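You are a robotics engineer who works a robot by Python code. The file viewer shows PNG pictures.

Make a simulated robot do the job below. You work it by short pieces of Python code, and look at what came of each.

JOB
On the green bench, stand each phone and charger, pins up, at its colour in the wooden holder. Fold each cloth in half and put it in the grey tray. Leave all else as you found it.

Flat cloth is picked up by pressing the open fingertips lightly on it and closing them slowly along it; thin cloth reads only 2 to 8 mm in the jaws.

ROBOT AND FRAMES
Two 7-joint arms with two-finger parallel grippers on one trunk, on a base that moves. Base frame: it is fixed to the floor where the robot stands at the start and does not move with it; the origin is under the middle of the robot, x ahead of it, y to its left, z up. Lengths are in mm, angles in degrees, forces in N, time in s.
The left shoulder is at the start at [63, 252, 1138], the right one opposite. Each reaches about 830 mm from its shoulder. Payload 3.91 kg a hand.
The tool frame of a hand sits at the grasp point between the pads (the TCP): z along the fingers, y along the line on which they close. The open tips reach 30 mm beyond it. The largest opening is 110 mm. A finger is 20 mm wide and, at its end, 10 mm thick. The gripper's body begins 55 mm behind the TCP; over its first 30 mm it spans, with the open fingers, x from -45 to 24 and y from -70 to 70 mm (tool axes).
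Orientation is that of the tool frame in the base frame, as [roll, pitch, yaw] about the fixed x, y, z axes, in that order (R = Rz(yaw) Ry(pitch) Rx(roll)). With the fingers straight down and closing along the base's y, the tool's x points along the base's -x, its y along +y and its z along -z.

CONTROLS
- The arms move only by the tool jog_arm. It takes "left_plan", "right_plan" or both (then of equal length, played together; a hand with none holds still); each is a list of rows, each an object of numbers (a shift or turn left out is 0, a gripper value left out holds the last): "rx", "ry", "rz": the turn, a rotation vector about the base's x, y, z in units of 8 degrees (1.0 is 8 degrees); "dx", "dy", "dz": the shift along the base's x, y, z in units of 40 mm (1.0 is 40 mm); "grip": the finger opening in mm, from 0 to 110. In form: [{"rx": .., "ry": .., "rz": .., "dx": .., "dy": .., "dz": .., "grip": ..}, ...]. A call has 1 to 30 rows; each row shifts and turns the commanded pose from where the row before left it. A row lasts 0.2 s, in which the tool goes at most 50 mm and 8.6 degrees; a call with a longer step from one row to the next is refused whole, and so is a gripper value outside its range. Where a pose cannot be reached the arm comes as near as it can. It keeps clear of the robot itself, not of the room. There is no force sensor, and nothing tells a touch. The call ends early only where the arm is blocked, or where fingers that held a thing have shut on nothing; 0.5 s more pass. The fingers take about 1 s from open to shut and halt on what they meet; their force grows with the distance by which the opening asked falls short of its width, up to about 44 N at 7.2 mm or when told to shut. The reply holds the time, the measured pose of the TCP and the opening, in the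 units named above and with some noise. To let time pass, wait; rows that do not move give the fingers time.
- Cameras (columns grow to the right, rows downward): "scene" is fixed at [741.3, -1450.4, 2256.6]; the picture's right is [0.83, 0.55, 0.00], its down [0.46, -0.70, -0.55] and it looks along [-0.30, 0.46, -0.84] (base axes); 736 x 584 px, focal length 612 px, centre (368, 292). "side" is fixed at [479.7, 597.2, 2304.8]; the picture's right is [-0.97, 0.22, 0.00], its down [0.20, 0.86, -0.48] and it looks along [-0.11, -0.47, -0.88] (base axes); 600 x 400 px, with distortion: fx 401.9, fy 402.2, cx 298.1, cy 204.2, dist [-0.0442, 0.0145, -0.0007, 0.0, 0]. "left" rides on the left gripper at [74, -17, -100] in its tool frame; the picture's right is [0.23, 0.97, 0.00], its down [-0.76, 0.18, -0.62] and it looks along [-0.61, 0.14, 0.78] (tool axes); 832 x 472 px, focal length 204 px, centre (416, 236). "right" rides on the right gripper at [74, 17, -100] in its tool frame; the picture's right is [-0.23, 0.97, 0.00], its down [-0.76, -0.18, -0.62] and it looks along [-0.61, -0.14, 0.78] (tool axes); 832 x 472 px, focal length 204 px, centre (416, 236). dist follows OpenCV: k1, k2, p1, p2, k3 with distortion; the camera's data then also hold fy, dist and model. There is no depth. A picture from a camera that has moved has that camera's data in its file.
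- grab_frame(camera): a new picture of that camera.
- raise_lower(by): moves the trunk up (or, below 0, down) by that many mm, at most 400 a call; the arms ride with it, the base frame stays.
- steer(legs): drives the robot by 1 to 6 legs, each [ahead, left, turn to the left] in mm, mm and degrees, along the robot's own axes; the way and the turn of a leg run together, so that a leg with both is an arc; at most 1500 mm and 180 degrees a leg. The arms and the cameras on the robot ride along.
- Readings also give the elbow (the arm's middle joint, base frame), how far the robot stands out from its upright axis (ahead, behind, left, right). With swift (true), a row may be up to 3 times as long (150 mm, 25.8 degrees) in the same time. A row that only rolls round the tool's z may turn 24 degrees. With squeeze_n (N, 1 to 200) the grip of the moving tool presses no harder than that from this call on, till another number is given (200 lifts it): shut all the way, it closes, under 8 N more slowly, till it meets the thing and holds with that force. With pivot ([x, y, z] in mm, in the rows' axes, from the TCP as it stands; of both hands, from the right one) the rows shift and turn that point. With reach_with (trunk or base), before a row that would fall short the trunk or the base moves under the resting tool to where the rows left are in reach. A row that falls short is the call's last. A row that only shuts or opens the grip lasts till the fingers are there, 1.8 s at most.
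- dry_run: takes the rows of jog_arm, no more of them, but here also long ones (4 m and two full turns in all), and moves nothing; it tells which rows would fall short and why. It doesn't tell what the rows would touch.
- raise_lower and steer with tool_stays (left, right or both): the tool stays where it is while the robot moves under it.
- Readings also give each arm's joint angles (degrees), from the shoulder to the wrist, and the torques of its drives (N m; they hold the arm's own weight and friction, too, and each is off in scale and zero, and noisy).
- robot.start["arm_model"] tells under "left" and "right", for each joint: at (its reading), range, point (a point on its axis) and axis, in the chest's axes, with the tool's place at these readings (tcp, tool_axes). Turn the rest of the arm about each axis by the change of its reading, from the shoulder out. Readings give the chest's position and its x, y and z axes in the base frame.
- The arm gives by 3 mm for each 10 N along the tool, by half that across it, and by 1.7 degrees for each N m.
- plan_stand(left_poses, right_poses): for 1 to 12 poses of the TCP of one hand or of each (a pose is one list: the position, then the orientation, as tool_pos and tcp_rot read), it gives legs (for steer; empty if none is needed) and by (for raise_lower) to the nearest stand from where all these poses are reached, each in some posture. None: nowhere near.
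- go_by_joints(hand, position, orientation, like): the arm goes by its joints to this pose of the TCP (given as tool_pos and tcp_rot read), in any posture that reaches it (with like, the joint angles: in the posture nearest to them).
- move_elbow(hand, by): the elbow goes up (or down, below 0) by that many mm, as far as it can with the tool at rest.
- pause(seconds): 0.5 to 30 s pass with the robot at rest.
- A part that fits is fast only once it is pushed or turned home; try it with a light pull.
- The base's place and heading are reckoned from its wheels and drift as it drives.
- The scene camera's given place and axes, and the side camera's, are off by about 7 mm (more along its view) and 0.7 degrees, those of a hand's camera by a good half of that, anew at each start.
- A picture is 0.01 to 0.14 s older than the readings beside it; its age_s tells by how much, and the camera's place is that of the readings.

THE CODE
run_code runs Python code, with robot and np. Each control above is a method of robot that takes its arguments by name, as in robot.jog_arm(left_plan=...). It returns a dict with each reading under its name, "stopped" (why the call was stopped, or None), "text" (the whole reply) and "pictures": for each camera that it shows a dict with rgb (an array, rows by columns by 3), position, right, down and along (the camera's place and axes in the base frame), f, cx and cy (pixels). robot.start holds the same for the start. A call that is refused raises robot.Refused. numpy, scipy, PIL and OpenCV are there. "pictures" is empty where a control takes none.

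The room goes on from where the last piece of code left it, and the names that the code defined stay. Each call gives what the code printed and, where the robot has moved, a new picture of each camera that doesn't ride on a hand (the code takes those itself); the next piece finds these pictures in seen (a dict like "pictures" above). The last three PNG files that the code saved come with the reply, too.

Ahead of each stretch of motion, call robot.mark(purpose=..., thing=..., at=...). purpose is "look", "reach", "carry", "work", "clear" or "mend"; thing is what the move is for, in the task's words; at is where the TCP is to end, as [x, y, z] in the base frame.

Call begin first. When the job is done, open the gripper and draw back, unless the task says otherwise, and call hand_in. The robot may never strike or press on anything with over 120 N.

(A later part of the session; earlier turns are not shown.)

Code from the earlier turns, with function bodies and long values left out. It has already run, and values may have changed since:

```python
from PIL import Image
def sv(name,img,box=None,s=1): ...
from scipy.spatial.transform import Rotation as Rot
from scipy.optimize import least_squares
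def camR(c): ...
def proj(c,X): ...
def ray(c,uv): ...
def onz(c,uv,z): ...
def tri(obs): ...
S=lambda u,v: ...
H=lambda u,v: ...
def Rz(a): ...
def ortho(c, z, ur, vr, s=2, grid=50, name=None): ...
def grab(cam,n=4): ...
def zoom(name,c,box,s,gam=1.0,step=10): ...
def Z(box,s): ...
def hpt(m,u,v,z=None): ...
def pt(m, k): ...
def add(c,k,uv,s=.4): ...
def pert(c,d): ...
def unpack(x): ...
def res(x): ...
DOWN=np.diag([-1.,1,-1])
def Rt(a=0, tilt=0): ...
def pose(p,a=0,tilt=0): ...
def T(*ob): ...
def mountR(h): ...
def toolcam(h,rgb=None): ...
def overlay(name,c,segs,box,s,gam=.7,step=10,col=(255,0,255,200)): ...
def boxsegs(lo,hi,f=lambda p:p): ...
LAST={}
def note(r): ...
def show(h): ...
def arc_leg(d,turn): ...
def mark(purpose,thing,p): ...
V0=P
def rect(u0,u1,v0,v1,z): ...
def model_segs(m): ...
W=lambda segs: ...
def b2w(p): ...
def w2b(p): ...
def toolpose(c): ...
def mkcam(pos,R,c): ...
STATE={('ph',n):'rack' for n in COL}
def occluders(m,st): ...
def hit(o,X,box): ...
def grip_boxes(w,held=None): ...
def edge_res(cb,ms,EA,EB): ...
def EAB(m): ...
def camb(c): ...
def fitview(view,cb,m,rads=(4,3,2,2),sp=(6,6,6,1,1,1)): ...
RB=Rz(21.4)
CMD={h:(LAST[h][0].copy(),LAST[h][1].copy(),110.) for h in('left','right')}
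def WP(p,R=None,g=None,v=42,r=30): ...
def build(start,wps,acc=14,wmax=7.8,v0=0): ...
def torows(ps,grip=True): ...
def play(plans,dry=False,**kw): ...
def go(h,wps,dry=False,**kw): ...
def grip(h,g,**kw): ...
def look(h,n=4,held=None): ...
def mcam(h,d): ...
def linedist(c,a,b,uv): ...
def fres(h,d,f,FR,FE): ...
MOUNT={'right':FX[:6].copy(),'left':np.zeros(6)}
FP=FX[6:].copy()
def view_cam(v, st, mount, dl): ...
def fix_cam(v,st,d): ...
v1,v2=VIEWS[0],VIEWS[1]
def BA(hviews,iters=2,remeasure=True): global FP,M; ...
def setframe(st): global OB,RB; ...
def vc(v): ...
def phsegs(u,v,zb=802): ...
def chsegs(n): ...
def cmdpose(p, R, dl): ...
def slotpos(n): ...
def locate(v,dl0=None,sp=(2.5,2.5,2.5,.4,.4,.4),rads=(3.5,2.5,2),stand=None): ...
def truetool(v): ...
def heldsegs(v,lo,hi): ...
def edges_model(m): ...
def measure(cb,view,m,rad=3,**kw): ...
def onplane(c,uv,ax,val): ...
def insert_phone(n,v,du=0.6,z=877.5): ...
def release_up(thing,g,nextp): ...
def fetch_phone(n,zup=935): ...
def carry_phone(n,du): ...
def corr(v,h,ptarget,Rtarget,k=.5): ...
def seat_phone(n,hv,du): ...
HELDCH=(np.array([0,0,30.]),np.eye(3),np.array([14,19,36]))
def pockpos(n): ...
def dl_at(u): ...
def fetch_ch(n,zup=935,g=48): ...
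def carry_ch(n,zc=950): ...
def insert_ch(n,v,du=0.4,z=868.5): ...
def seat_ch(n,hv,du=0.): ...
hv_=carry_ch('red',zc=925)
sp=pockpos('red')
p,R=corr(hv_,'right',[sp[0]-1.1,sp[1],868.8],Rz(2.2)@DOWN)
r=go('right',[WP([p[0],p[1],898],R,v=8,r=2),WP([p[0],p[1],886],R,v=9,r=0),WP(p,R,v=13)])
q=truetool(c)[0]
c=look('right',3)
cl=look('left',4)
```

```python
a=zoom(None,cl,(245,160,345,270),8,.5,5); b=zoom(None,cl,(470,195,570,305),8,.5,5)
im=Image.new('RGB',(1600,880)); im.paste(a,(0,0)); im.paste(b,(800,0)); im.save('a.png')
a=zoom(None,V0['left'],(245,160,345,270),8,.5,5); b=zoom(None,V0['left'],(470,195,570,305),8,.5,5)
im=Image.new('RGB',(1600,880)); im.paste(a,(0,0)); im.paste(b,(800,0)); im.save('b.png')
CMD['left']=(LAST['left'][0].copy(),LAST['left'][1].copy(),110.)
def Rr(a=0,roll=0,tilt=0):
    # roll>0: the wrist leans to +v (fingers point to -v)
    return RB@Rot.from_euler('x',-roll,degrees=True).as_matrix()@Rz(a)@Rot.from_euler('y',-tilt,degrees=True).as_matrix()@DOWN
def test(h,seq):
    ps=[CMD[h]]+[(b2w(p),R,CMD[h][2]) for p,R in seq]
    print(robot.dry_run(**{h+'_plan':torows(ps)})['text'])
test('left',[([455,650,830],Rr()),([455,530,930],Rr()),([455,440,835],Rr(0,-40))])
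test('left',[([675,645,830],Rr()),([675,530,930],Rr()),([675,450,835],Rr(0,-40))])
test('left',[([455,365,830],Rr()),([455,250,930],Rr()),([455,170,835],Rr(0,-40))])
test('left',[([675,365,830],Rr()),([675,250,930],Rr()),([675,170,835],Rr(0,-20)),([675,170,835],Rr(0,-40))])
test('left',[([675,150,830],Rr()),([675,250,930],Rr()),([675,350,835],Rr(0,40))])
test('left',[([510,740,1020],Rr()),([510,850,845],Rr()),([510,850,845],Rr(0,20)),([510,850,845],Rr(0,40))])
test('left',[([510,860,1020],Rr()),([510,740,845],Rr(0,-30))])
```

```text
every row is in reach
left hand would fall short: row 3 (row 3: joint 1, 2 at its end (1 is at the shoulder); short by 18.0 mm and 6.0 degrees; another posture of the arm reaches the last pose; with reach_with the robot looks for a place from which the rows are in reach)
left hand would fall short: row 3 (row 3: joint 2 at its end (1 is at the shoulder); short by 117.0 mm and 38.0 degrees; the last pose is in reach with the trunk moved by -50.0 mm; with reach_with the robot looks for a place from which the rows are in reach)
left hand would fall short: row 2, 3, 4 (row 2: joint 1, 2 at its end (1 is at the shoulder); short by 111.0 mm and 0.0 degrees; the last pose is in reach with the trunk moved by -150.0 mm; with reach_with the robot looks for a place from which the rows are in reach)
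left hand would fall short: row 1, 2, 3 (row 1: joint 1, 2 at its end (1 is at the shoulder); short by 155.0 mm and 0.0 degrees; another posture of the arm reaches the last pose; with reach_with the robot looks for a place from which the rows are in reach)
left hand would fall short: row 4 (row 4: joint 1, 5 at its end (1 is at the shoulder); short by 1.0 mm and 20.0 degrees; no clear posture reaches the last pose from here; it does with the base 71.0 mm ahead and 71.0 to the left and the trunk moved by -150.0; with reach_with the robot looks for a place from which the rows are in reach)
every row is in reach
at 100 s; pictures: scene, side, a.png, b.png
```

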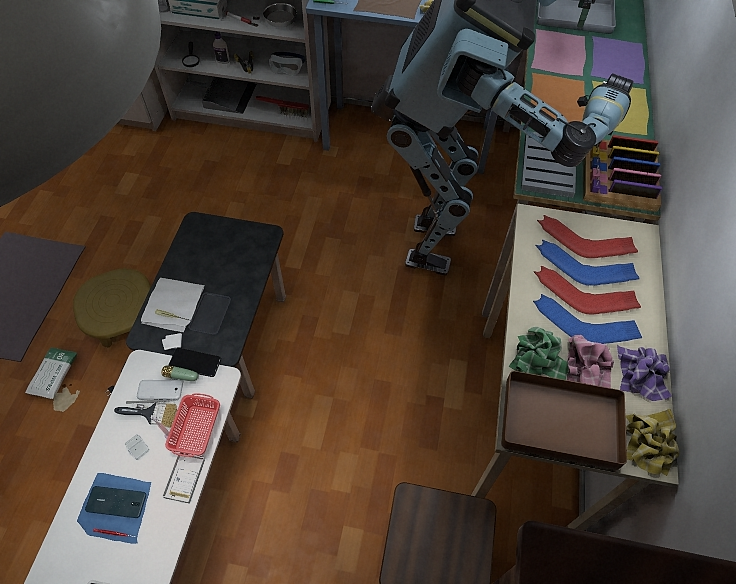

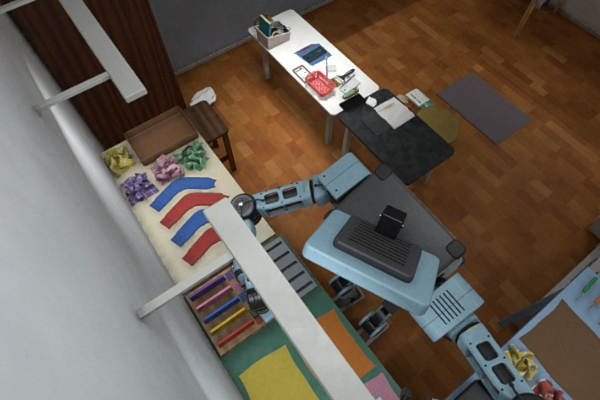

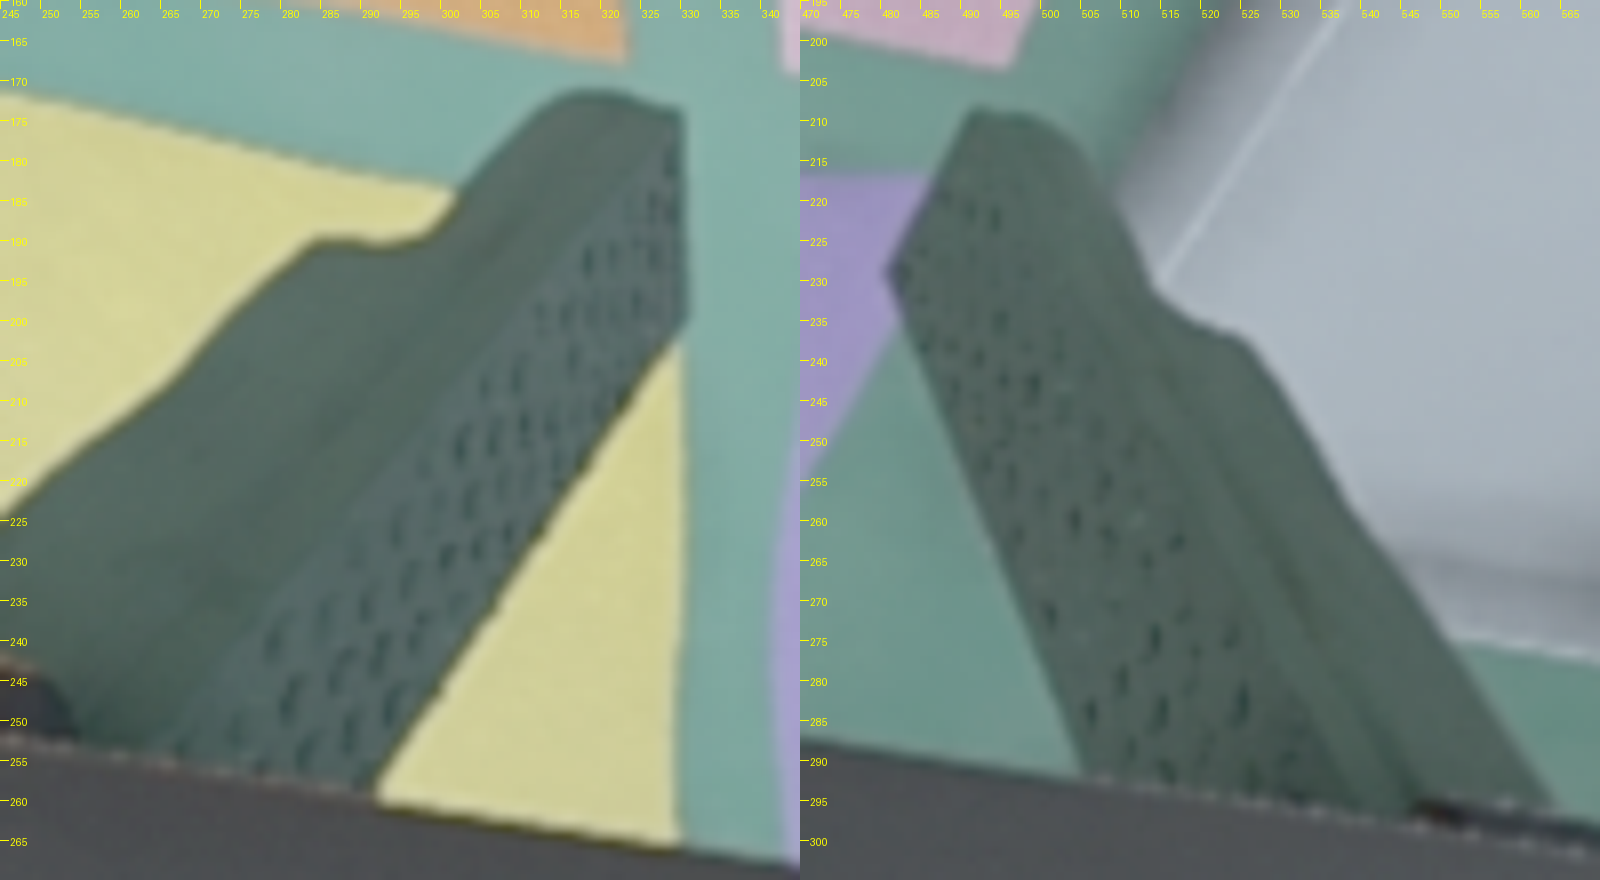

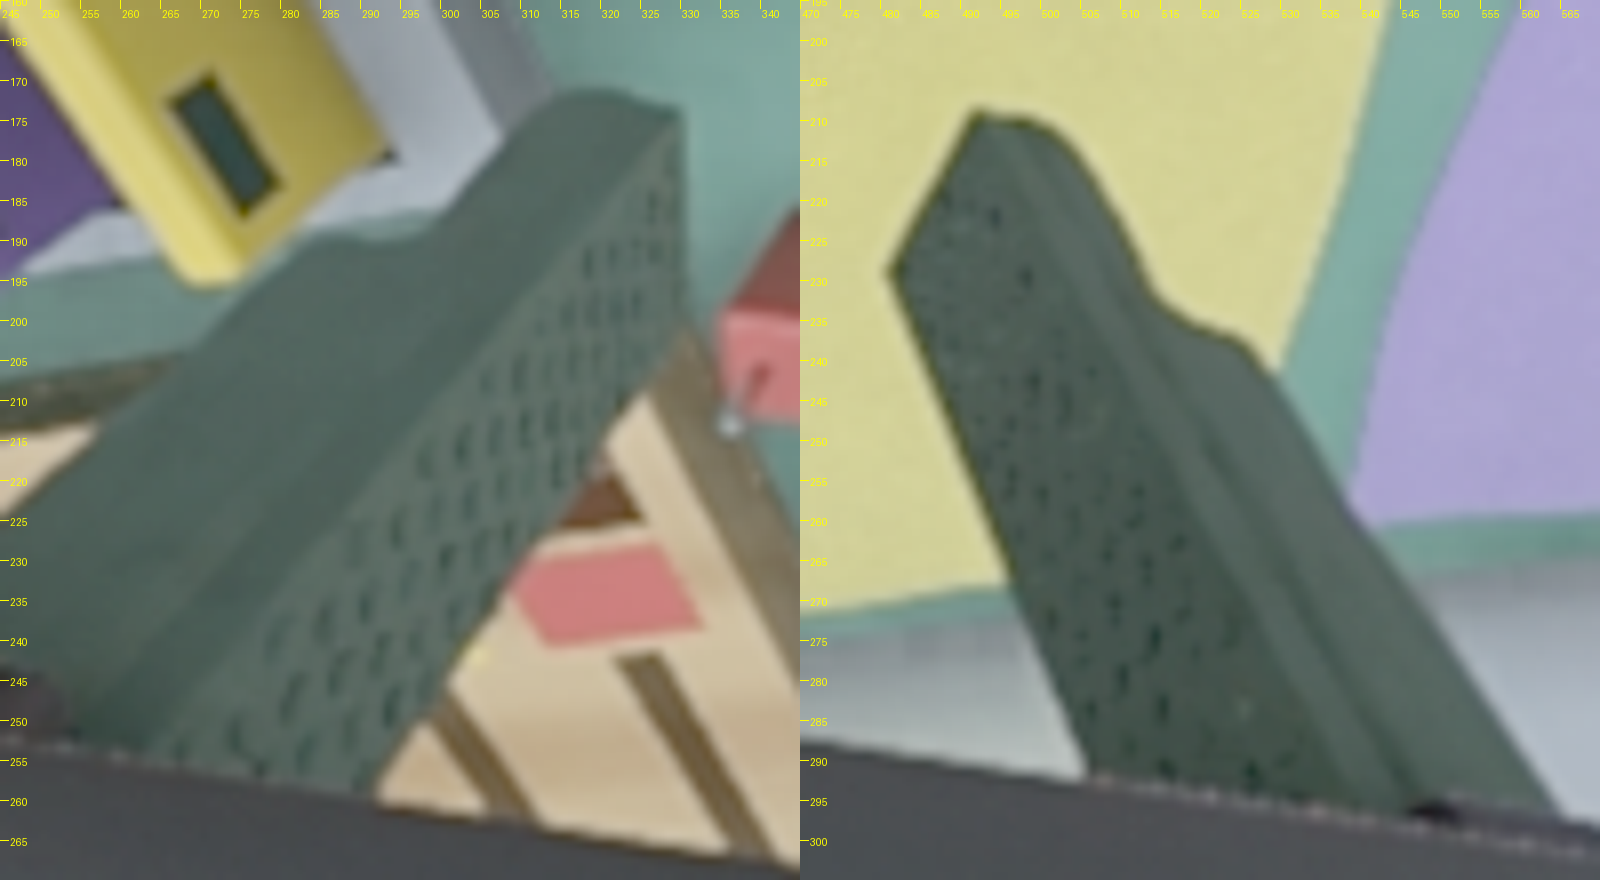

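```python
AM=robot.start['arm_model']
def fk(h,q,full=False):
    a=AM[h]; T=np.eye(4); pts_=[]
    for p,ax,d in zip(a['point'],a['axis'],np.array(q)-a['at']):
        pts_.append((T@np.r_[p,1])[:3]); ax=np.array(ax)/np.linalg.norm(ax); R=Rot.from_rotvec(np.radians(d)*ax).as_matrix(); A_=np.eye(4); A_[:3,:3]=R; A_[:3,3]=p-R@p; T=T@A_
    Cp=np.array(LAST['r']['chest position']); CR=np.array(LAST['r']['chest axes']).T
    p=Cp+CR@(T@np.r_[a['tcp'],1])[:3]; R=CR@T[:3,:3]@np.array(a['tool_axes']).T
    return (p,R,np.array(pts_)@CR.T+Cp) if full else (p,R)
for h in('left','right'):
    p,R,E_=fk(h,LAST['r'][h+'_joint angles'],True); print(h,p-LAST[h][0],np.abs(R-LAST[h][1]).max(),E_[3])
def ik(h,p,R,q0,ez=None):
    rg=np.array(AM[h]['range'])
    def f(q):
        pp,RR,E_=fk(h,q,True); r=[pp-p,200*Rot.from_matrix(RR@R.T).as_rotvec(),.01*(q-q0)]
        if ez is not None: r.append([.05*(E_[3][2]-ez)])
        return np.concatenate(r)
    s=least_squares(f,np.clip(q0,rg[:,0]+1,rg[:,1]-1),bounds=(rg[:,0],rg[:,1])); return s.x,np.linalg.norm(s.fun[:6])
for p,R in [([455,640,900],Rr()),([455,640,830],Rr()),([455,440,835],Rr(0,-40)),([675,645,830],Rr()),([675,450,835],Rr(0,-40)),([455,170,835],Rr(0,-40)),([675,170,835],Rr(0,-30)),([675,150,830],Rr()),([510,850,845],Rr(0,0)),([510,850,845],Rr(0,30)),([510,740,1020],Rr())]:
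    q,e=ik('left',b2w(p),R,np.array([100,50,86,110,100,-88,110.]),1090); print(p,np.round(q),round(e,1),w2b(fk('left',q,True)[2][3]))
La_=Z((245,160),8); Lb_=lambda x,y:Z((470,195),8)(x-800,y)
FL=[(109.9,-1,1,La_(684,107)),(109.9,-1,-1,La_(688,320)),(109.9,1,1,Lb_(973,104)),(109.9,1,-1,Lb_(884,272))]
FLE=[(109.9,-1,1,La_(150,755)),(109.9,-1,-1,La_(378,785)),(109.9,1,1,Lb_(1362,805)),(109.9,1,-1,Lb_(1085,775))]
s=least_squares(lambda x:np.r_[fres('left',x,FP,FL,FLE),x/[4,4,4,.4,.4,.4]],np.zeros(6)); print(np.round(s.x,2).tolist(),s.fun,np.round(np.sqrt(np.diag(np.linalg.inv(s.jac.T@s.jac))),2).tolist())
MOUNT['left']=s.x
cl['stand']=1; cl['dl']=np.zeros(6)
def orthob(cb,z,ur,vr,s=2,grid=50,name=None):
    return ortho(mkcam(b2w(cb['position']),camR(cb)@RB.T,cb),z,ur,vr,s,grid,name)
orthob(vc(cl),801,(320,820),(0,1000),1.65,name='a.png')
orthob(vc(v1),801,(320,820),(0,1000),1.65,name='b.png')
```

```text
left [-0.4  0.5 -0.4] 0.0021215755940534047 [ -19.4  727.7 1267.6]
right [-0.   0.6  0.1] 0.0008701777710285372 [ 516.5  -79.1 1066.4]
[455, 640, 900] [-12.  79.  37. 116.  81. -91.  20.] 0.0 [ 156.7  718.8 1088.2]
[455, 640, 830] [ -9.  81.  21. 113.  77. -78.  21.] 0.0 [ 164.7  718.9 1088.8]
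[455, 440, 835] [143. -23. 147. 127.  92.  21.  91.] 113.8 [ 452.6  270.  1251. ]
[675, 645, 830] [103.  55. -87.  59.  88. -78.   5.] 0.0 [ 373.4  641.5 1085.3]
[675, 450, 835] [132. -23. 146.  76.  17.  41. 172.] 48.2 [ 469.1  270.3 1193.6]
[455, 170, 835] [127. -23. 147. 144. -34. -87. 172.] 356.3 [ 472.7  269.8 1165.8]
[675, 170, 835] [ 66. -23. -14.  70. 142. 115. 172.] 79.6 [373.5 248.9 919.4]
[675, 150, 830] [109.   6. -99.  63.  88. -78.  58.] 0.0 [ 492.   389.2 1087.1]
[510, 850, 845] [ 69.  78. -48.  59.  85. -81. -22.] 0.0 [ 240.1  708.9 1084.8]
[510, 850, 845] [  87.   57.    6.   11.   36. -106.  -54.] 19.2 [ 335.5  666.7 1075. ]
[510, 740, 1020] [ -66.   93.  105.   89.   90. -103.    2.] 0.0 [ 209.5  718.9 1142.8]
[-1.69, 2.81, 3.9, -0.22, -0.52, -0.16] [-0.4  0.2  0.5 -0.4  0.1  0.1 -0.9  0.4 -1.3  1.9 -0.1  0.5 -0.4  0.7  1.  -0.5 -1.3 -0.4] [0.26, 0.43, 0.43, 0.12, 0.16, 0.16]
at 100 s; pictures: a.png, b.png
```

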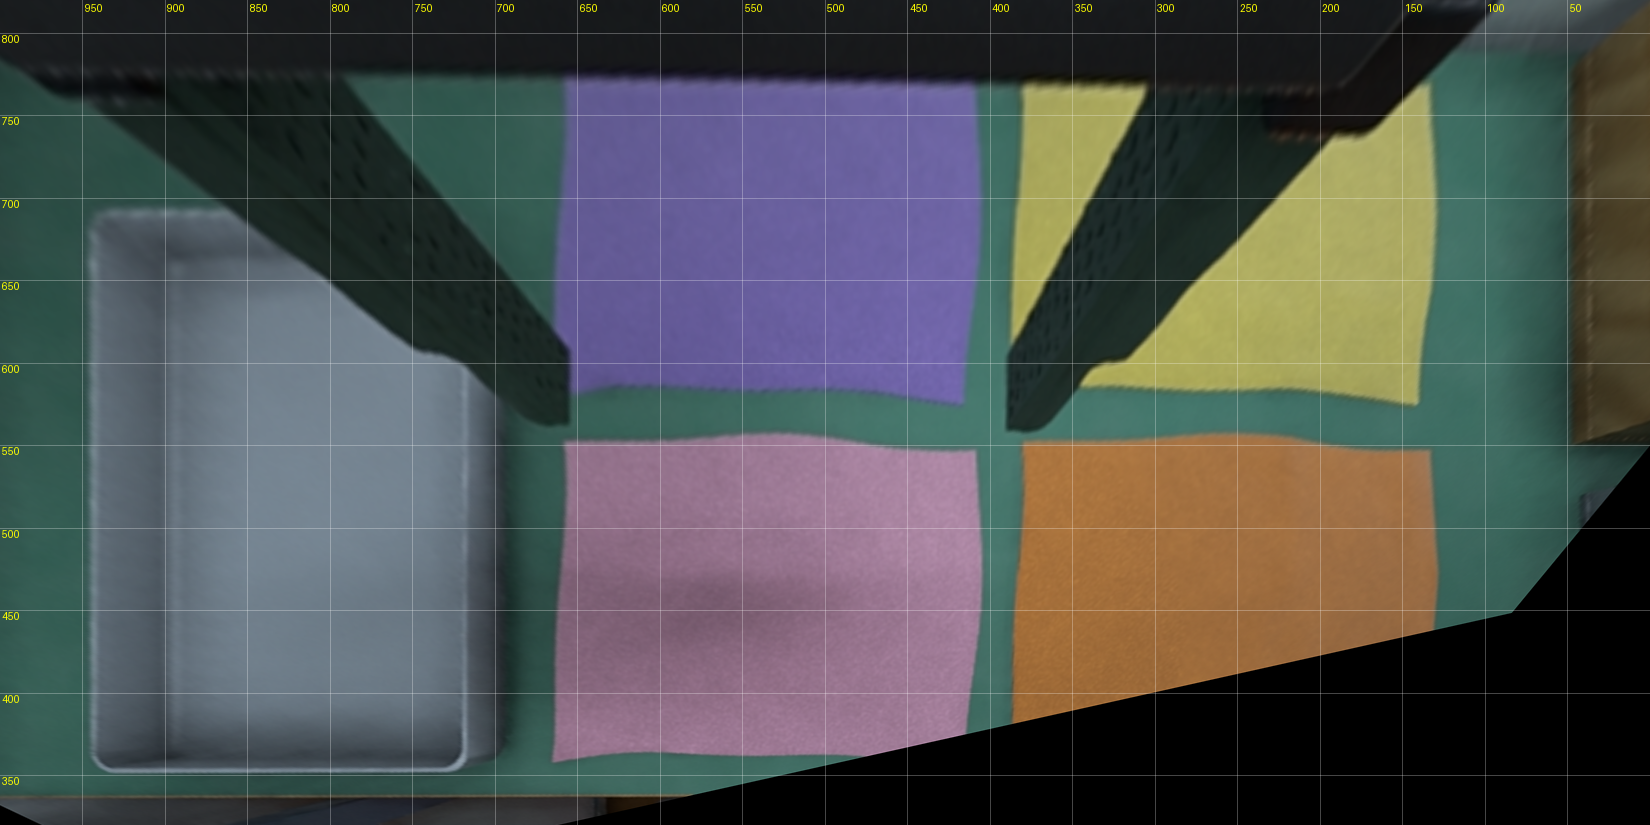

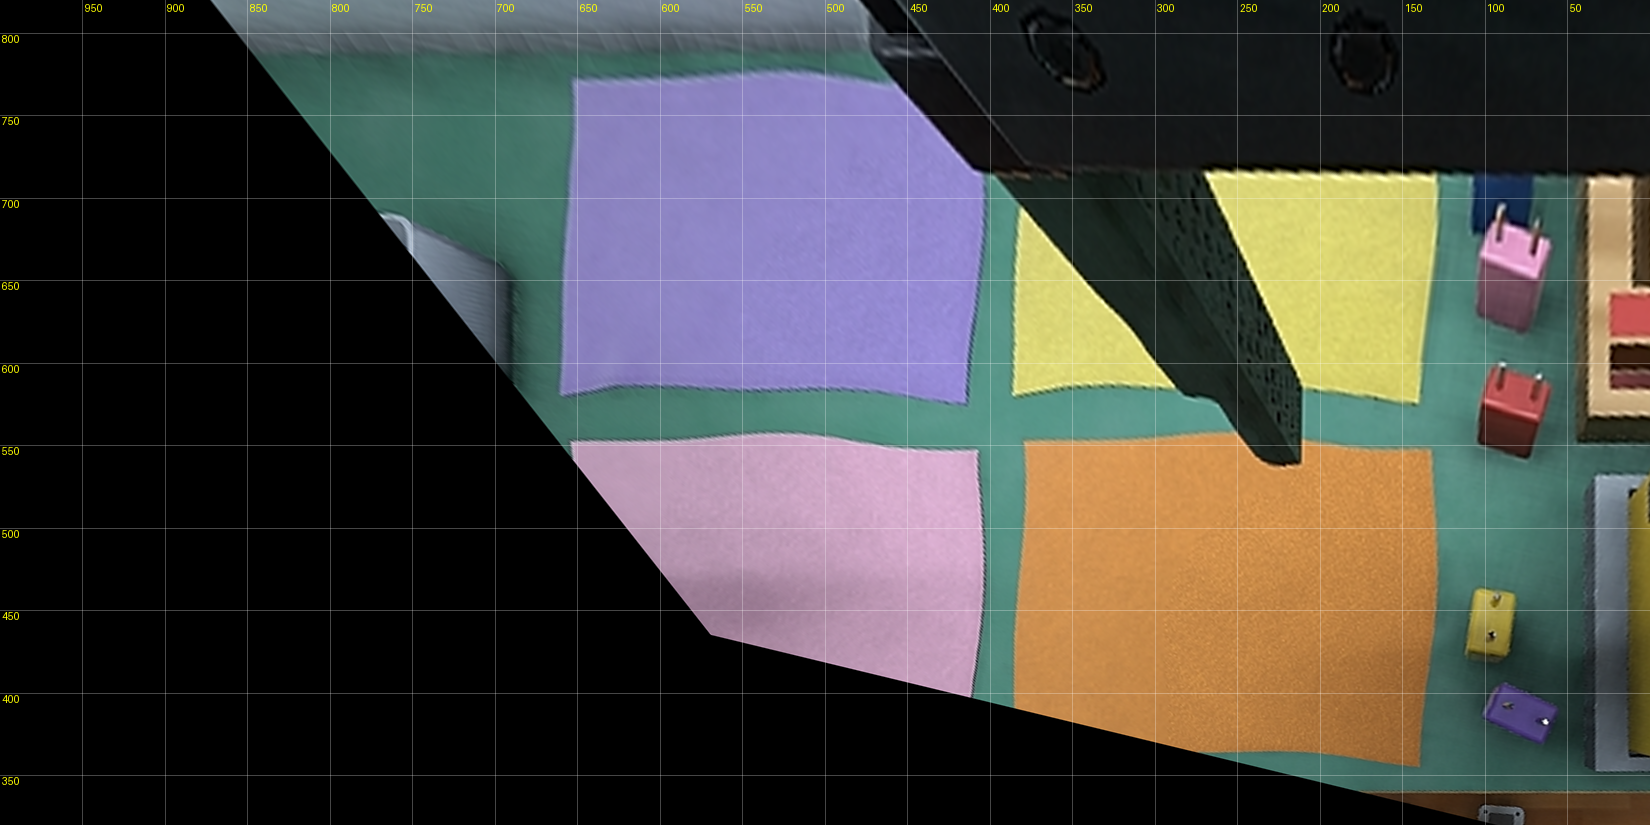

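```python
for ez in (1060,1000):
  q0=np.array([60,55,-50,115,90,-70,30.])
  print('elbow z',ez)
  for p,R in [([457,640,915],Rr()),([457,640,830],Rr()),([457,440,835],Rr(0,-40)),([677,645,830],Rr()),([677,450,835],Rr(0,-40)),([457,170,835],Rr(0,-40)),([677,170,835],Rr(0,-30)),([677,150,830],Rr()),([510,850,845],Rr(0,0)),([510,850,845],Rr(0,20)),([510,740,1020],Rr())]:
    q,e=ik('left',b2w(p),R,q0,ez); print(p,np.round(q),round(e,1),w2b(fk('left',q,True)[2][3]))
qs=np.array(LAST['r']['left_joint angles']); qg,e=ik('left',b2w([457,637,915]),Rr(),q0,1040)
for t in np.linspace(0,1,7):
    p,R,E_=fk('left',qs+t*(qg-qs),True); print(w2b(p),w2b(E_[3]),np.round(R[:,2]@RB,2))
```

```text
elbow z 1060
[457, 640, 915] [ 170.  100. -143.  116.   83.  -94.   20.] 0.1 [ 158.9  718.9 1088.8]
[457, 640, 830] [ 155.   94. -147.  113.   80.  -74.   22.] 0.2 [ 173.4  721.2 1111.4]
[457, 440, 835] [ 103.   47. -106.  127.   63. -115.   85.] 0.0 [ 404.3  608.2 1070.8]
[677, 645, 830] [ 94.  54. -70.  59.  78. -84.   4.] 0.0 [ 371.   636.8 1059.4]
[677, 450, 835] [ 102.   30.  -94.   76.   54. -106.   47.] 0.0 [ 455.3  527.4 1059.5]
[457, 170, 835] [ 105.   -2. -106.   95.   85. -115.  102.] 0.0 [ 484.4  344.  1062.9]
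[677, 170, 835] [ 103.  -10.  -93.   42.   64. -104.   53.] 0.0 [ 474.3  299.9 1059.4]
[677, 150, 830] [103.   6. -88.  62.  78. -84.  57.] 0.0 [ 486.5  389.6 1059.3]
[510, 850, 845] [ 56.  74. -26.  59.  76. -86. -23.] 0.0 [ 239.2  704.3 1061.1]
[510, 850, 845] [  85.   61.  -29.   18.   68. -100.  -48.] 0.1 [ 327.1  669.9 1066.7]
[510, 740, 1020] [  57.   77.   -5.   89.   77. -115.    0.] 0.1 [ 228.7  711.6 1086.1]
elbow z 1000
[457, 640, 915] [ 170.  101. -143.  116.   82.  -94.   20.] 0.4 [ 158.6  718.9 1088.3]
[457, 640, 830] [ 155.   95. -147.  113.   80.  -74.   22.] 0.5 [ 172.9  721.2 1111. ]
[457, 440, 835] [ 103.   47. -106.  127.   63. -115.   85.] 0.2 [ 404.1  608.3 1070.6]
[677, 645, 830] [ 78.  45. -33.  59.  53. -97.  -2.] 0.0 [ 370.8  610.8 1001.6]
[677, 450, 835] [  89.   29.  -71.   76.   35. -115.   37.] 0.0 [ 437.1  520.7 1002. ]
[457, 170, 835] [ 105.   -2. -106.   95.   84. -115.  102.] 0.2 [ 484.3  344.1 1062.7]
[677, 170, 835] [  89.  -14.  -55.   42.   19. -114.   41.] 0.0 [ 449.1  283.  1003.1]
[677, 150, 830] [ 90.   3. -64.  62.  55. -97.  51.] 0.0 [ 466.2  374.5 1000.4]
[510, 850, 845] [  50.   61.    5.   59.   51. -100.  -29.] 0.0 [ 254.7  679.6 1002.5]
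[510, 850, 845] [  81.   54.   16.   21.   26. -106.  -52.] 1.0 [ 334.2  661.2 1051.2]
[510, 740, 1020] [  56.   77.   -4.   89.   77. -115.    0.] 0.3 [ 228.6  711.6 1085.7]
[ 485.2  504.6 1003.2] [ 245.6  684.2 1267.6] [-0. -0. -1.]
[ 465.2  586.9 1017.3] [ 180.9  696.6 1264.5] [ 0.   0.1 -1. ]
[ 436.6  641.4 1008.6] [ 130.8  706.8 1233.2] [ 0.1  0.1 -1. ]
[418.3 664.7 980.7] [ 105.4  714.  1186.4] [ 0.1  0.  -1. ]
[418.7 663.  948. ] [ 106.8  717.9 1139.3] [ 0. -0. -1.]
[434.6 649.1 924. ] [ 128.6  719.2 1104.8] [ 0. -0. -1.]
[456.8 637.  915. ] [ 159.6  719.  1089.6] [ 0. -0. -1.]
at 100 s; pictures: none, as the robot has not moved
```

```python
p0=w2b(CMD['right'][0])
wps=[WP([p0[0],p0[1],935],r=25),WP([440,-140,1000],Rt(20))]
t=go('right',wps,dry=True); print(t); assert t.startswith('every')
qg,e=ik('left',b2w([457,636,895]),Rr(),np.array([-12,70,37,116,75,-91,20.]),1055); print(qg,e)
low=1e9
for t in np.linspace(0,1,9):
    p,R,E_=fk('left',qs+t*(qg-qs),True); print(w2b(p),w2b(E_[3]))
mark('clear','red charger',[440,-140,1000]); go('right',wps)
vp=look('right',3); locate(vp,np.zeros(6)); sv('r.png',vp['rgb'],None,2)
```

```text
every row is in reach
[  3.4  74.4  24.7 116.3  77.4 -96.8  19.8] 0.002457426775713918
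[ 485.2  504.6 1003.2] [ 245.6  684.2 1267.6]
[488.2 522.  995.6] [ 236.5  696.4 1242.4]
[489.7 539.7 986.4] [ 226.8  706.2 1216.4]
[489.4 557.5 975.4] [ 216.5  713.6 1189.8]
[487.3 575.  962.7] [ 205.8  718.5 1162.8]
[483.1 592.  948.3] [ 194.6  720.8 1135.7]
[476.7 608.1 932.1] [ 183.1  720.5 1108.5]
[468.  622.9 914.3] [ 171.3  717.7 1081.7]
[457. 636. 895.] [ 159.5  712.3 1055.3]
rows 10 t 102.1 err [-0.3  0.3  0.5] right bench [ 439.7 -139.7 1000.5] rot [-0.0, 0.0, 20.14] w 36.5 q [111.3, 67.1, -72.6, 137.3, -82.1, 100.0, -130.2] elb [ 308.1 -413.5 1132.9] stopped None
edges 182 med 0.08 inl 1.0 dl [0.46, -0.31, -0.07, 0.01, -0.32, -0.02] sd [0.58, 0.42, 0.29, 0.13, 0.17, 0.06]
at 102 s; pictures: scene, side, r.png
```

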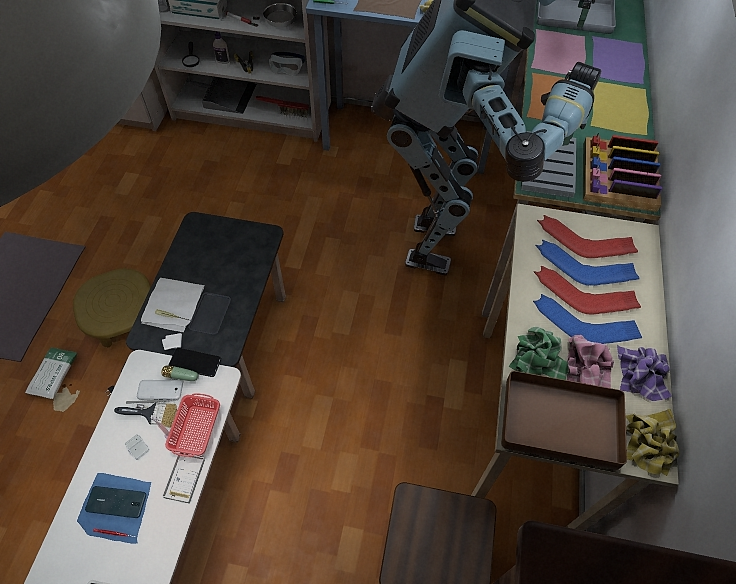

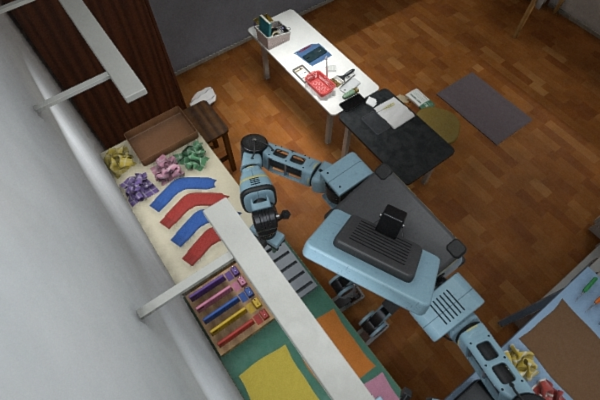

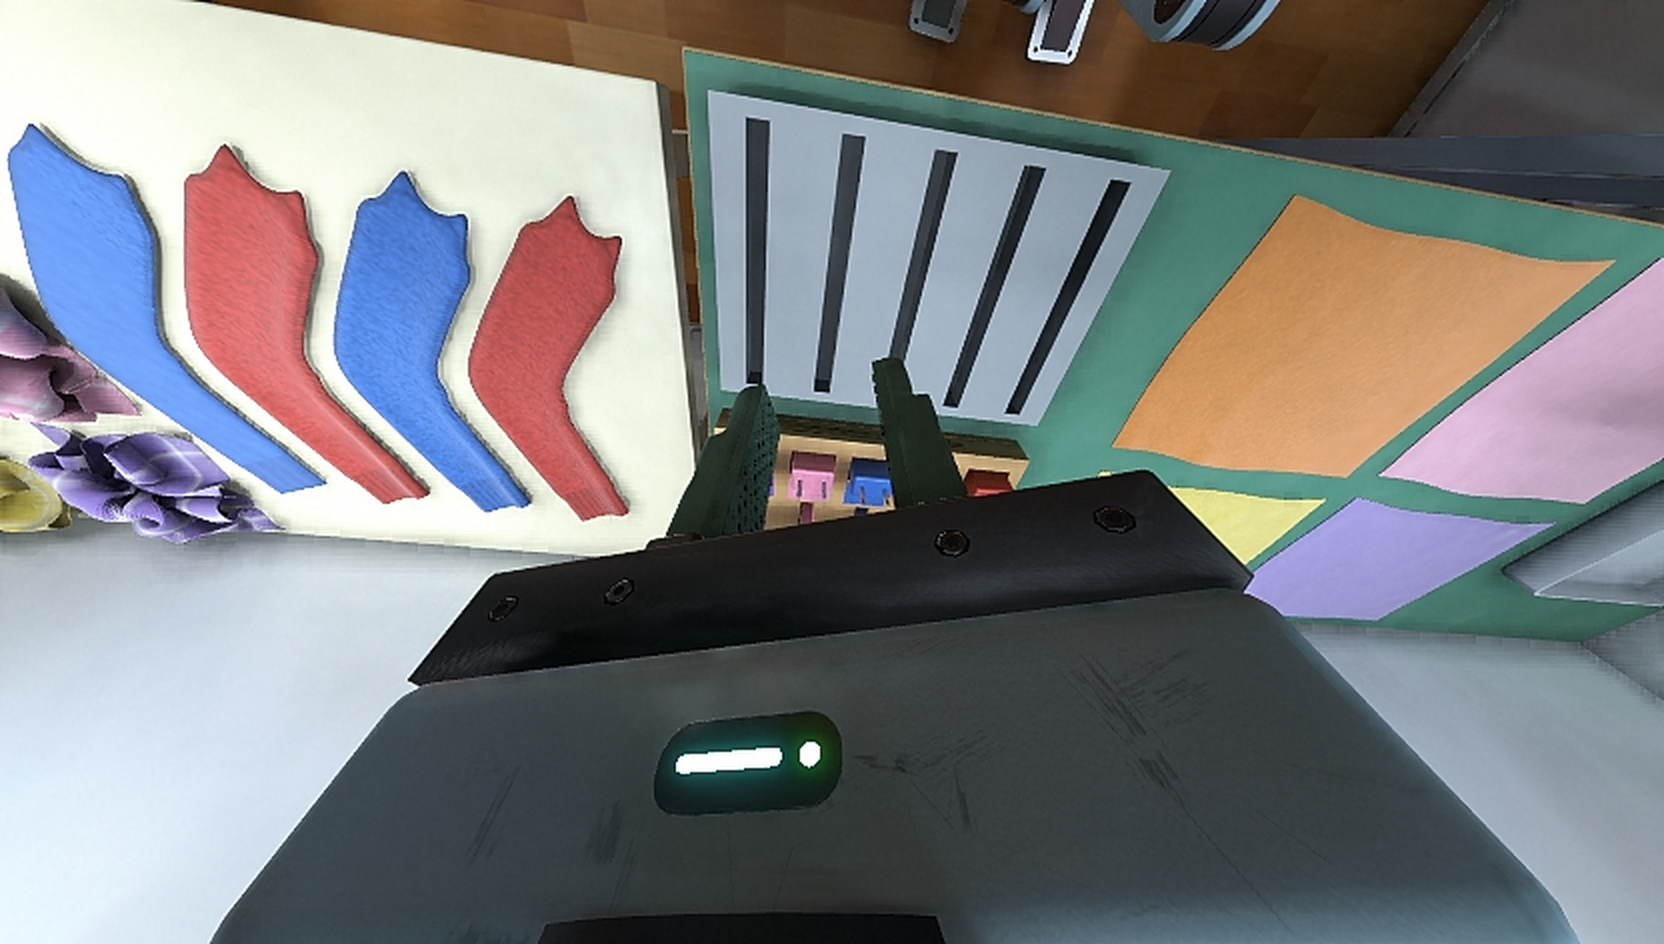

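```python
tgt=[457,632,910]
qg,e=ik('left',b2w(tgt),Rr(),np.array([3,74,25,116,77,-96,20.]),1065)
mark('reach','pink cloth',tgt)
r=note(robot.go_by_joints(hand='left',position=[float(x) for x in b2w(tgt)],orientation=[float(x) for x in Rot.from_matrix(Rr()).as_euler('xyz',degrees=True)],like=[float(x) for x in qg])); show('left'); print(r['time_s'])
CMD['left']=(b2w(tgt),Rr(),110.)
l2=look('left',4); l2['stand']=1; l2['dl']=np.zeros(6); sv('l.png',l2['rgb'],None,2)
orthob(vc(l2),801,(320,720),(350,950),2.5,name='a.png')
test('left',[([457,640,830],Rr()),([457,530,920],Rr(0,-15)),([457,440,835],Rr(0,-35))])
test('left',[([677,645,830],Rr()),([677,530,920],Rr(0,-15)),([677,450,835],Rr(0,-35))])
test('left',[([457,365,830],Rr()),([457,250,920],Rr(0,-15)),([457,170,835],Rr(0,-35))])
test('left',[([677,365,830],Rr()),([677,250,920],Rr(0,-15)),([677,170,835],Rr(0,-35))])
test('left',[([510,740,1020],Rr()),([510,850,845],Rr()),([510,850,845],Rr(0,20))])
test('left',[([510,860,1020],Rr()),([510,740,845],Rr(0,-30))])
```

```text
left bench [456.9 632.6 909.4] rot [0.1, 0.1, -0.06] w 109.9 q [-0.1, 77.1, 28.3, 117.1, 80.1, -96.2, 21.2] elb [ 161.6  715.4 1072. ] stopped None
104.1
every row is in reach
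every row is in reach
every row is in reach
every row is in reach
every row is in reach
every row is in reach
at 104 s; pictures: scene, side, l.png, a.png
```

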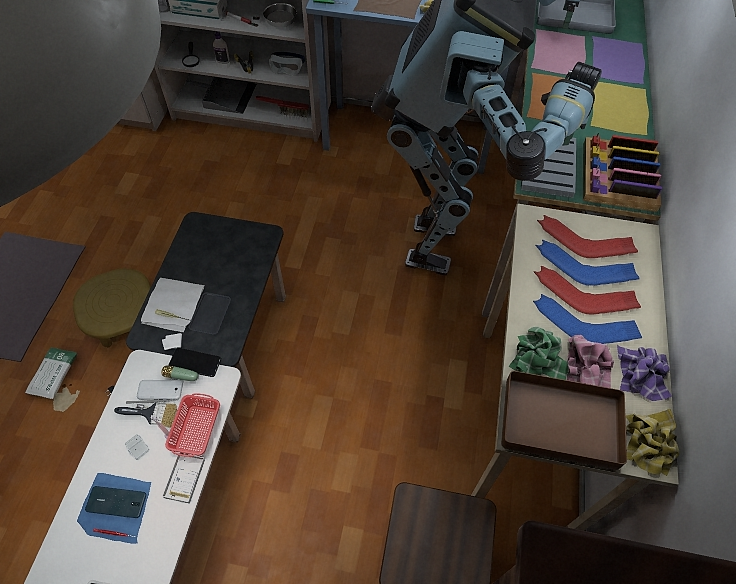

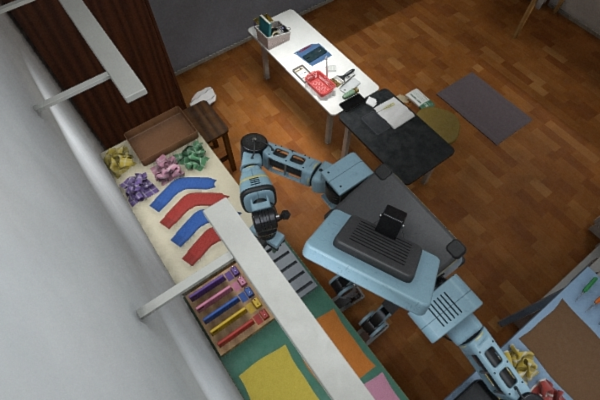

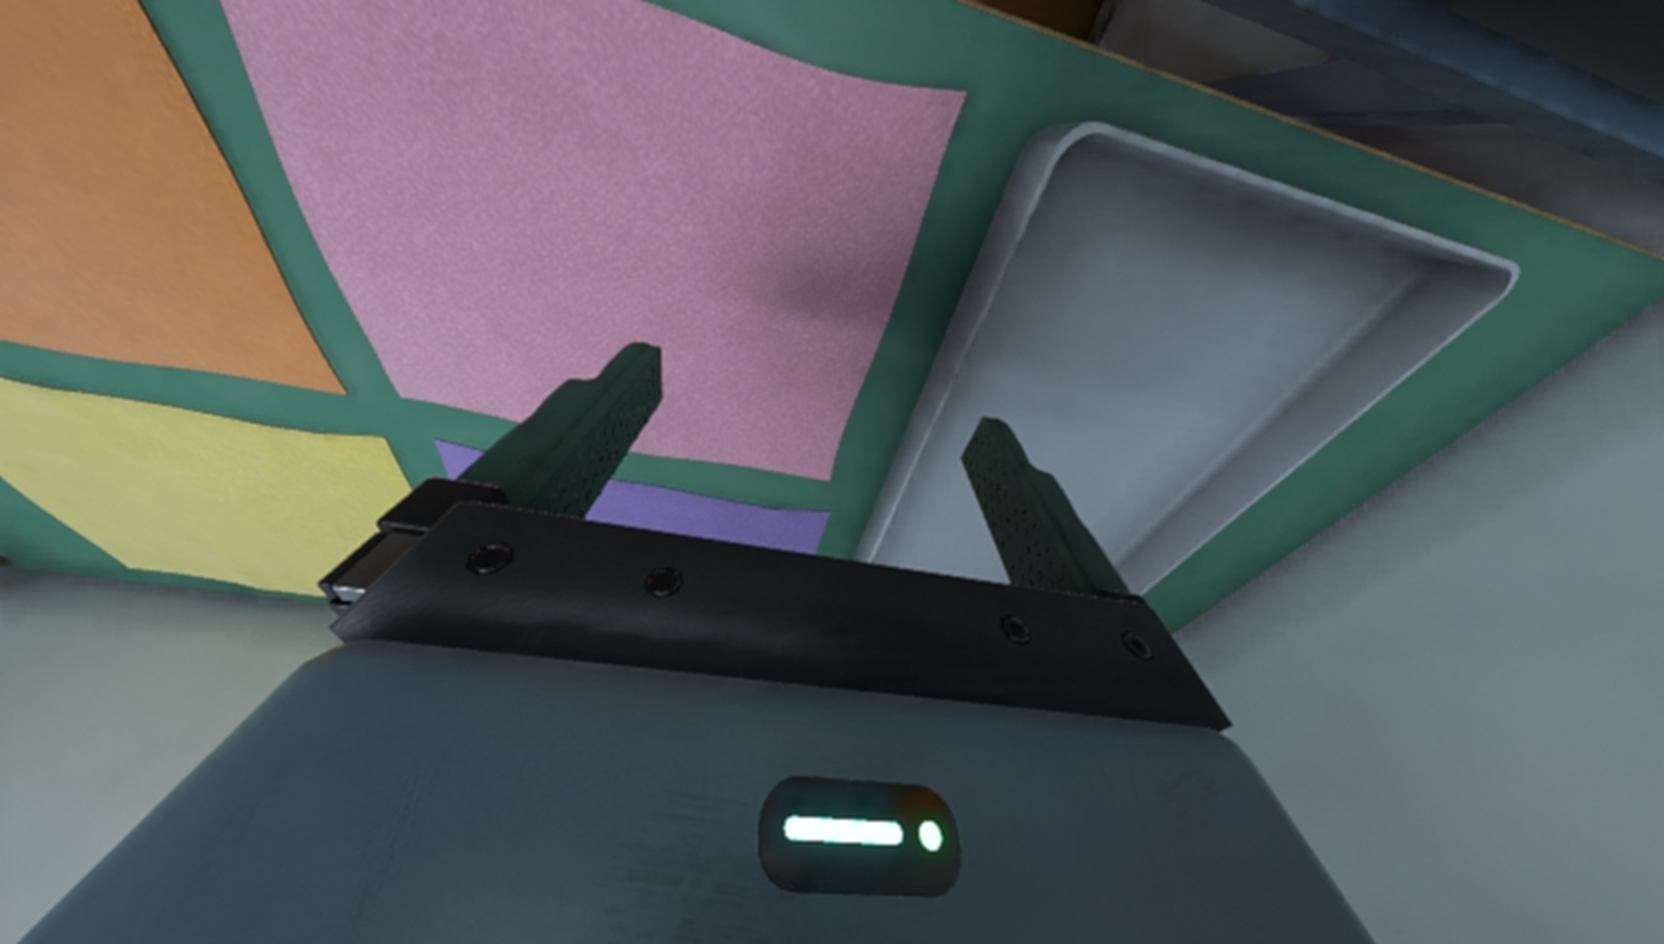

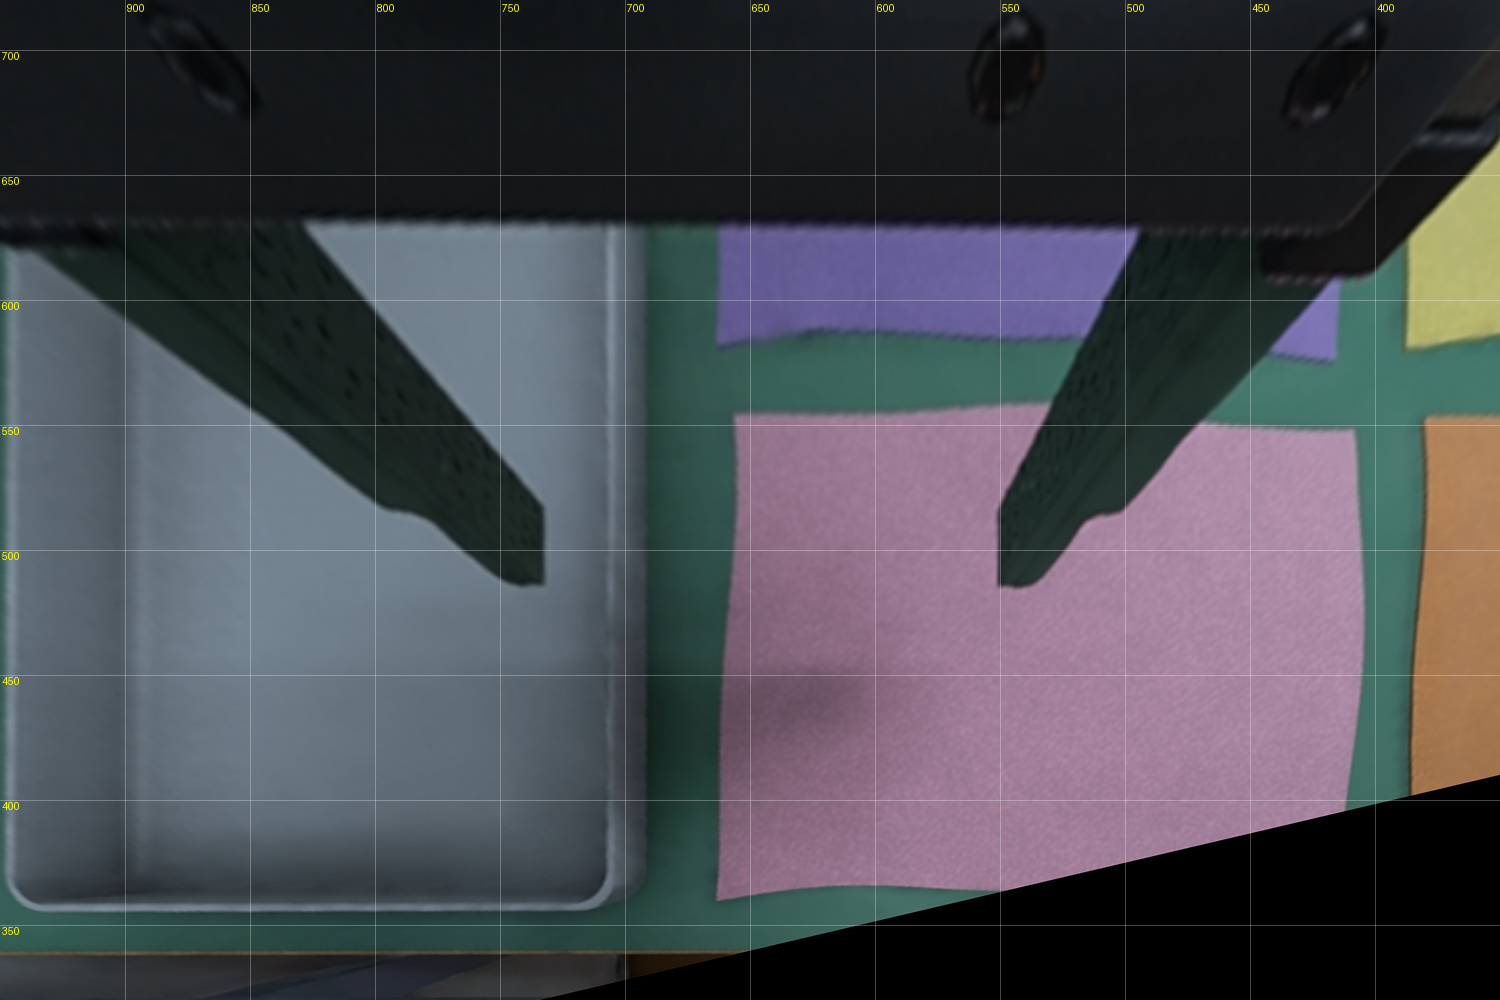

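```python
def lookL(n=3,name='l.png',s=2):
    c=look('left',n); c['stand']=1; c['dl']=np.zeros(6)
    if name: sv(name,c['rgb'],None,s)
    return c
wps=[WP([457,631,868],Rr(),42,v=14,r=0),WP([457,631,842],g=42,v=14,r=0),WP([457,631,830.5],v=6)]
mark('reach','pink cloth',[457,631,830.5])
r=go('left',wps,squeeze_n=30); print(r['left_joint torques'])
c=lookL()
```

```text
rows 8 t 106.1 err [ 0.5 -1.5  3.3] left bench [457.5 629.5 833.8] rot [-0.4, -0.2, -0.06] w 47.6 q [1.6, 77.0, 13.5, 113.8, 74.6, -83.5, 20.9] elb [ 163.2  714.  1064. ] stopped None
[4.14, 12.69, 6.24, -0.44, -0.92, -0.05, 0.0]
at 106 s; pictures: scene, side, l.png
```

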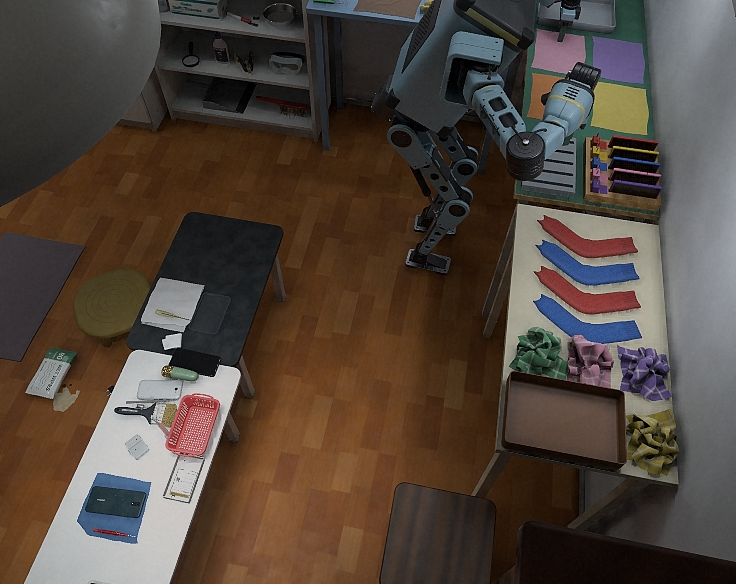

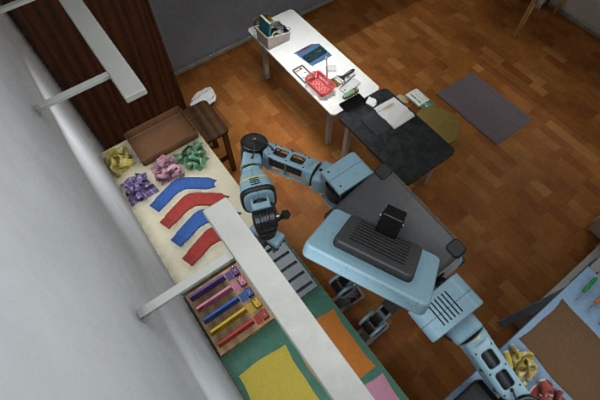

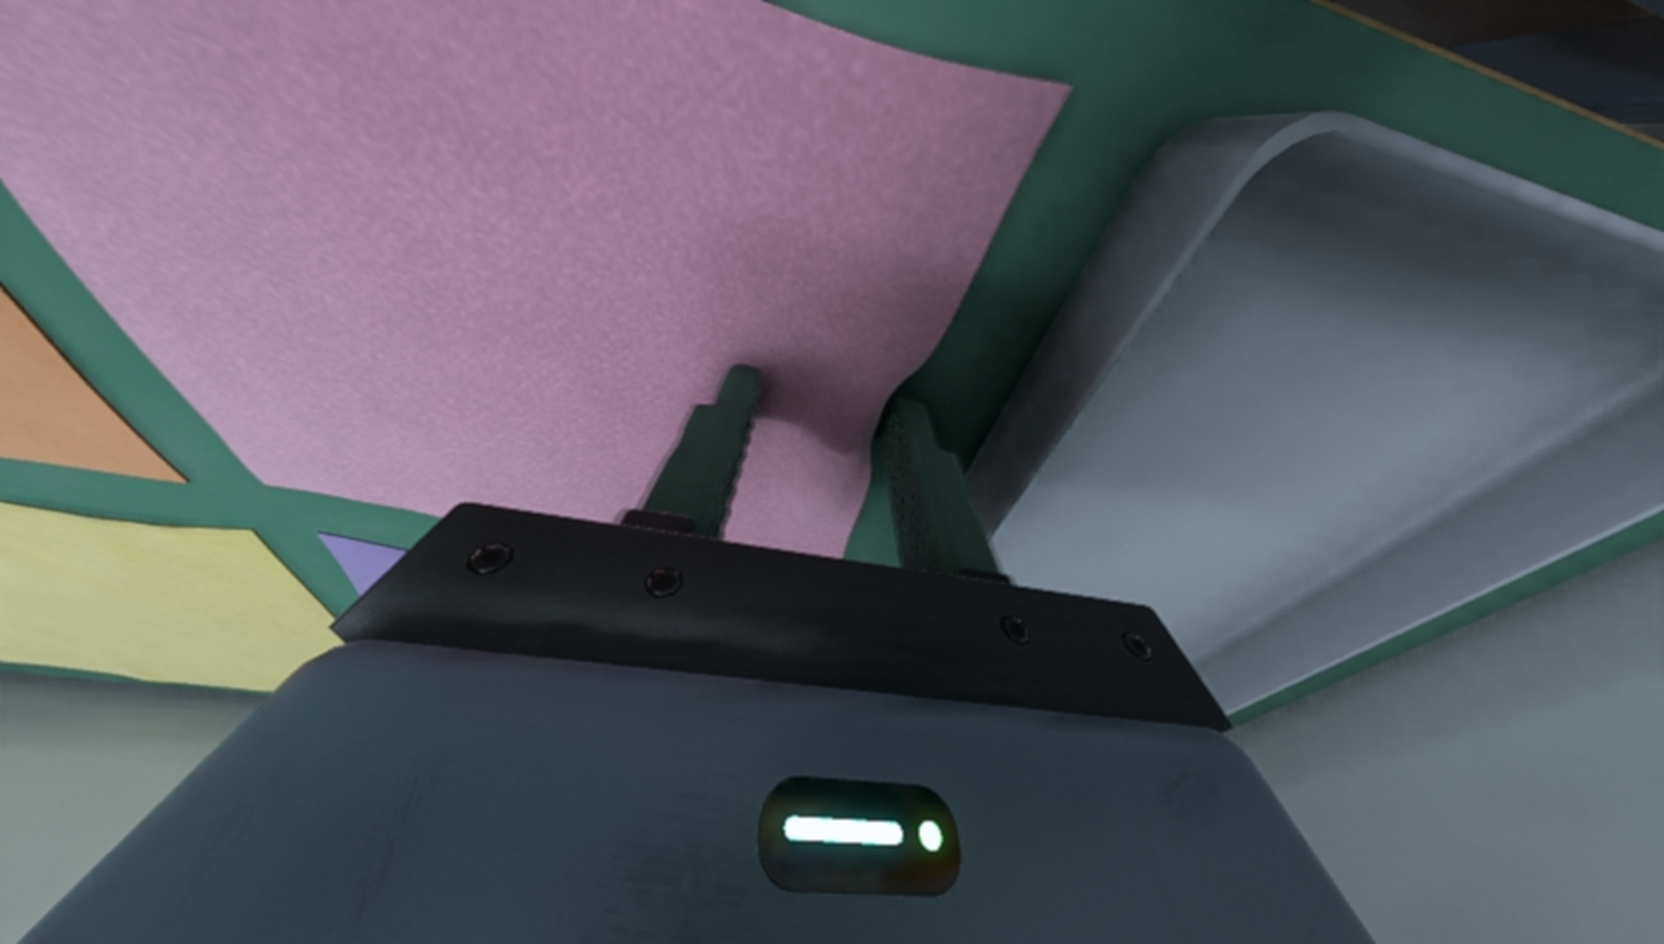

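```python
c=lookL(4,None); zoom('a.png',c,(330,130,520,295),8,.6)
cr=look('right',4); zoom('b.png',cr,(660,100,832,290),6,.7)
print(LAST['left'][2], toolpose(c)[0]-LAST['left'][0])
```

```text
47.6 [ 0.3 -0.3 -0.3]
at 106 s; pictures: a.png, b.png
```

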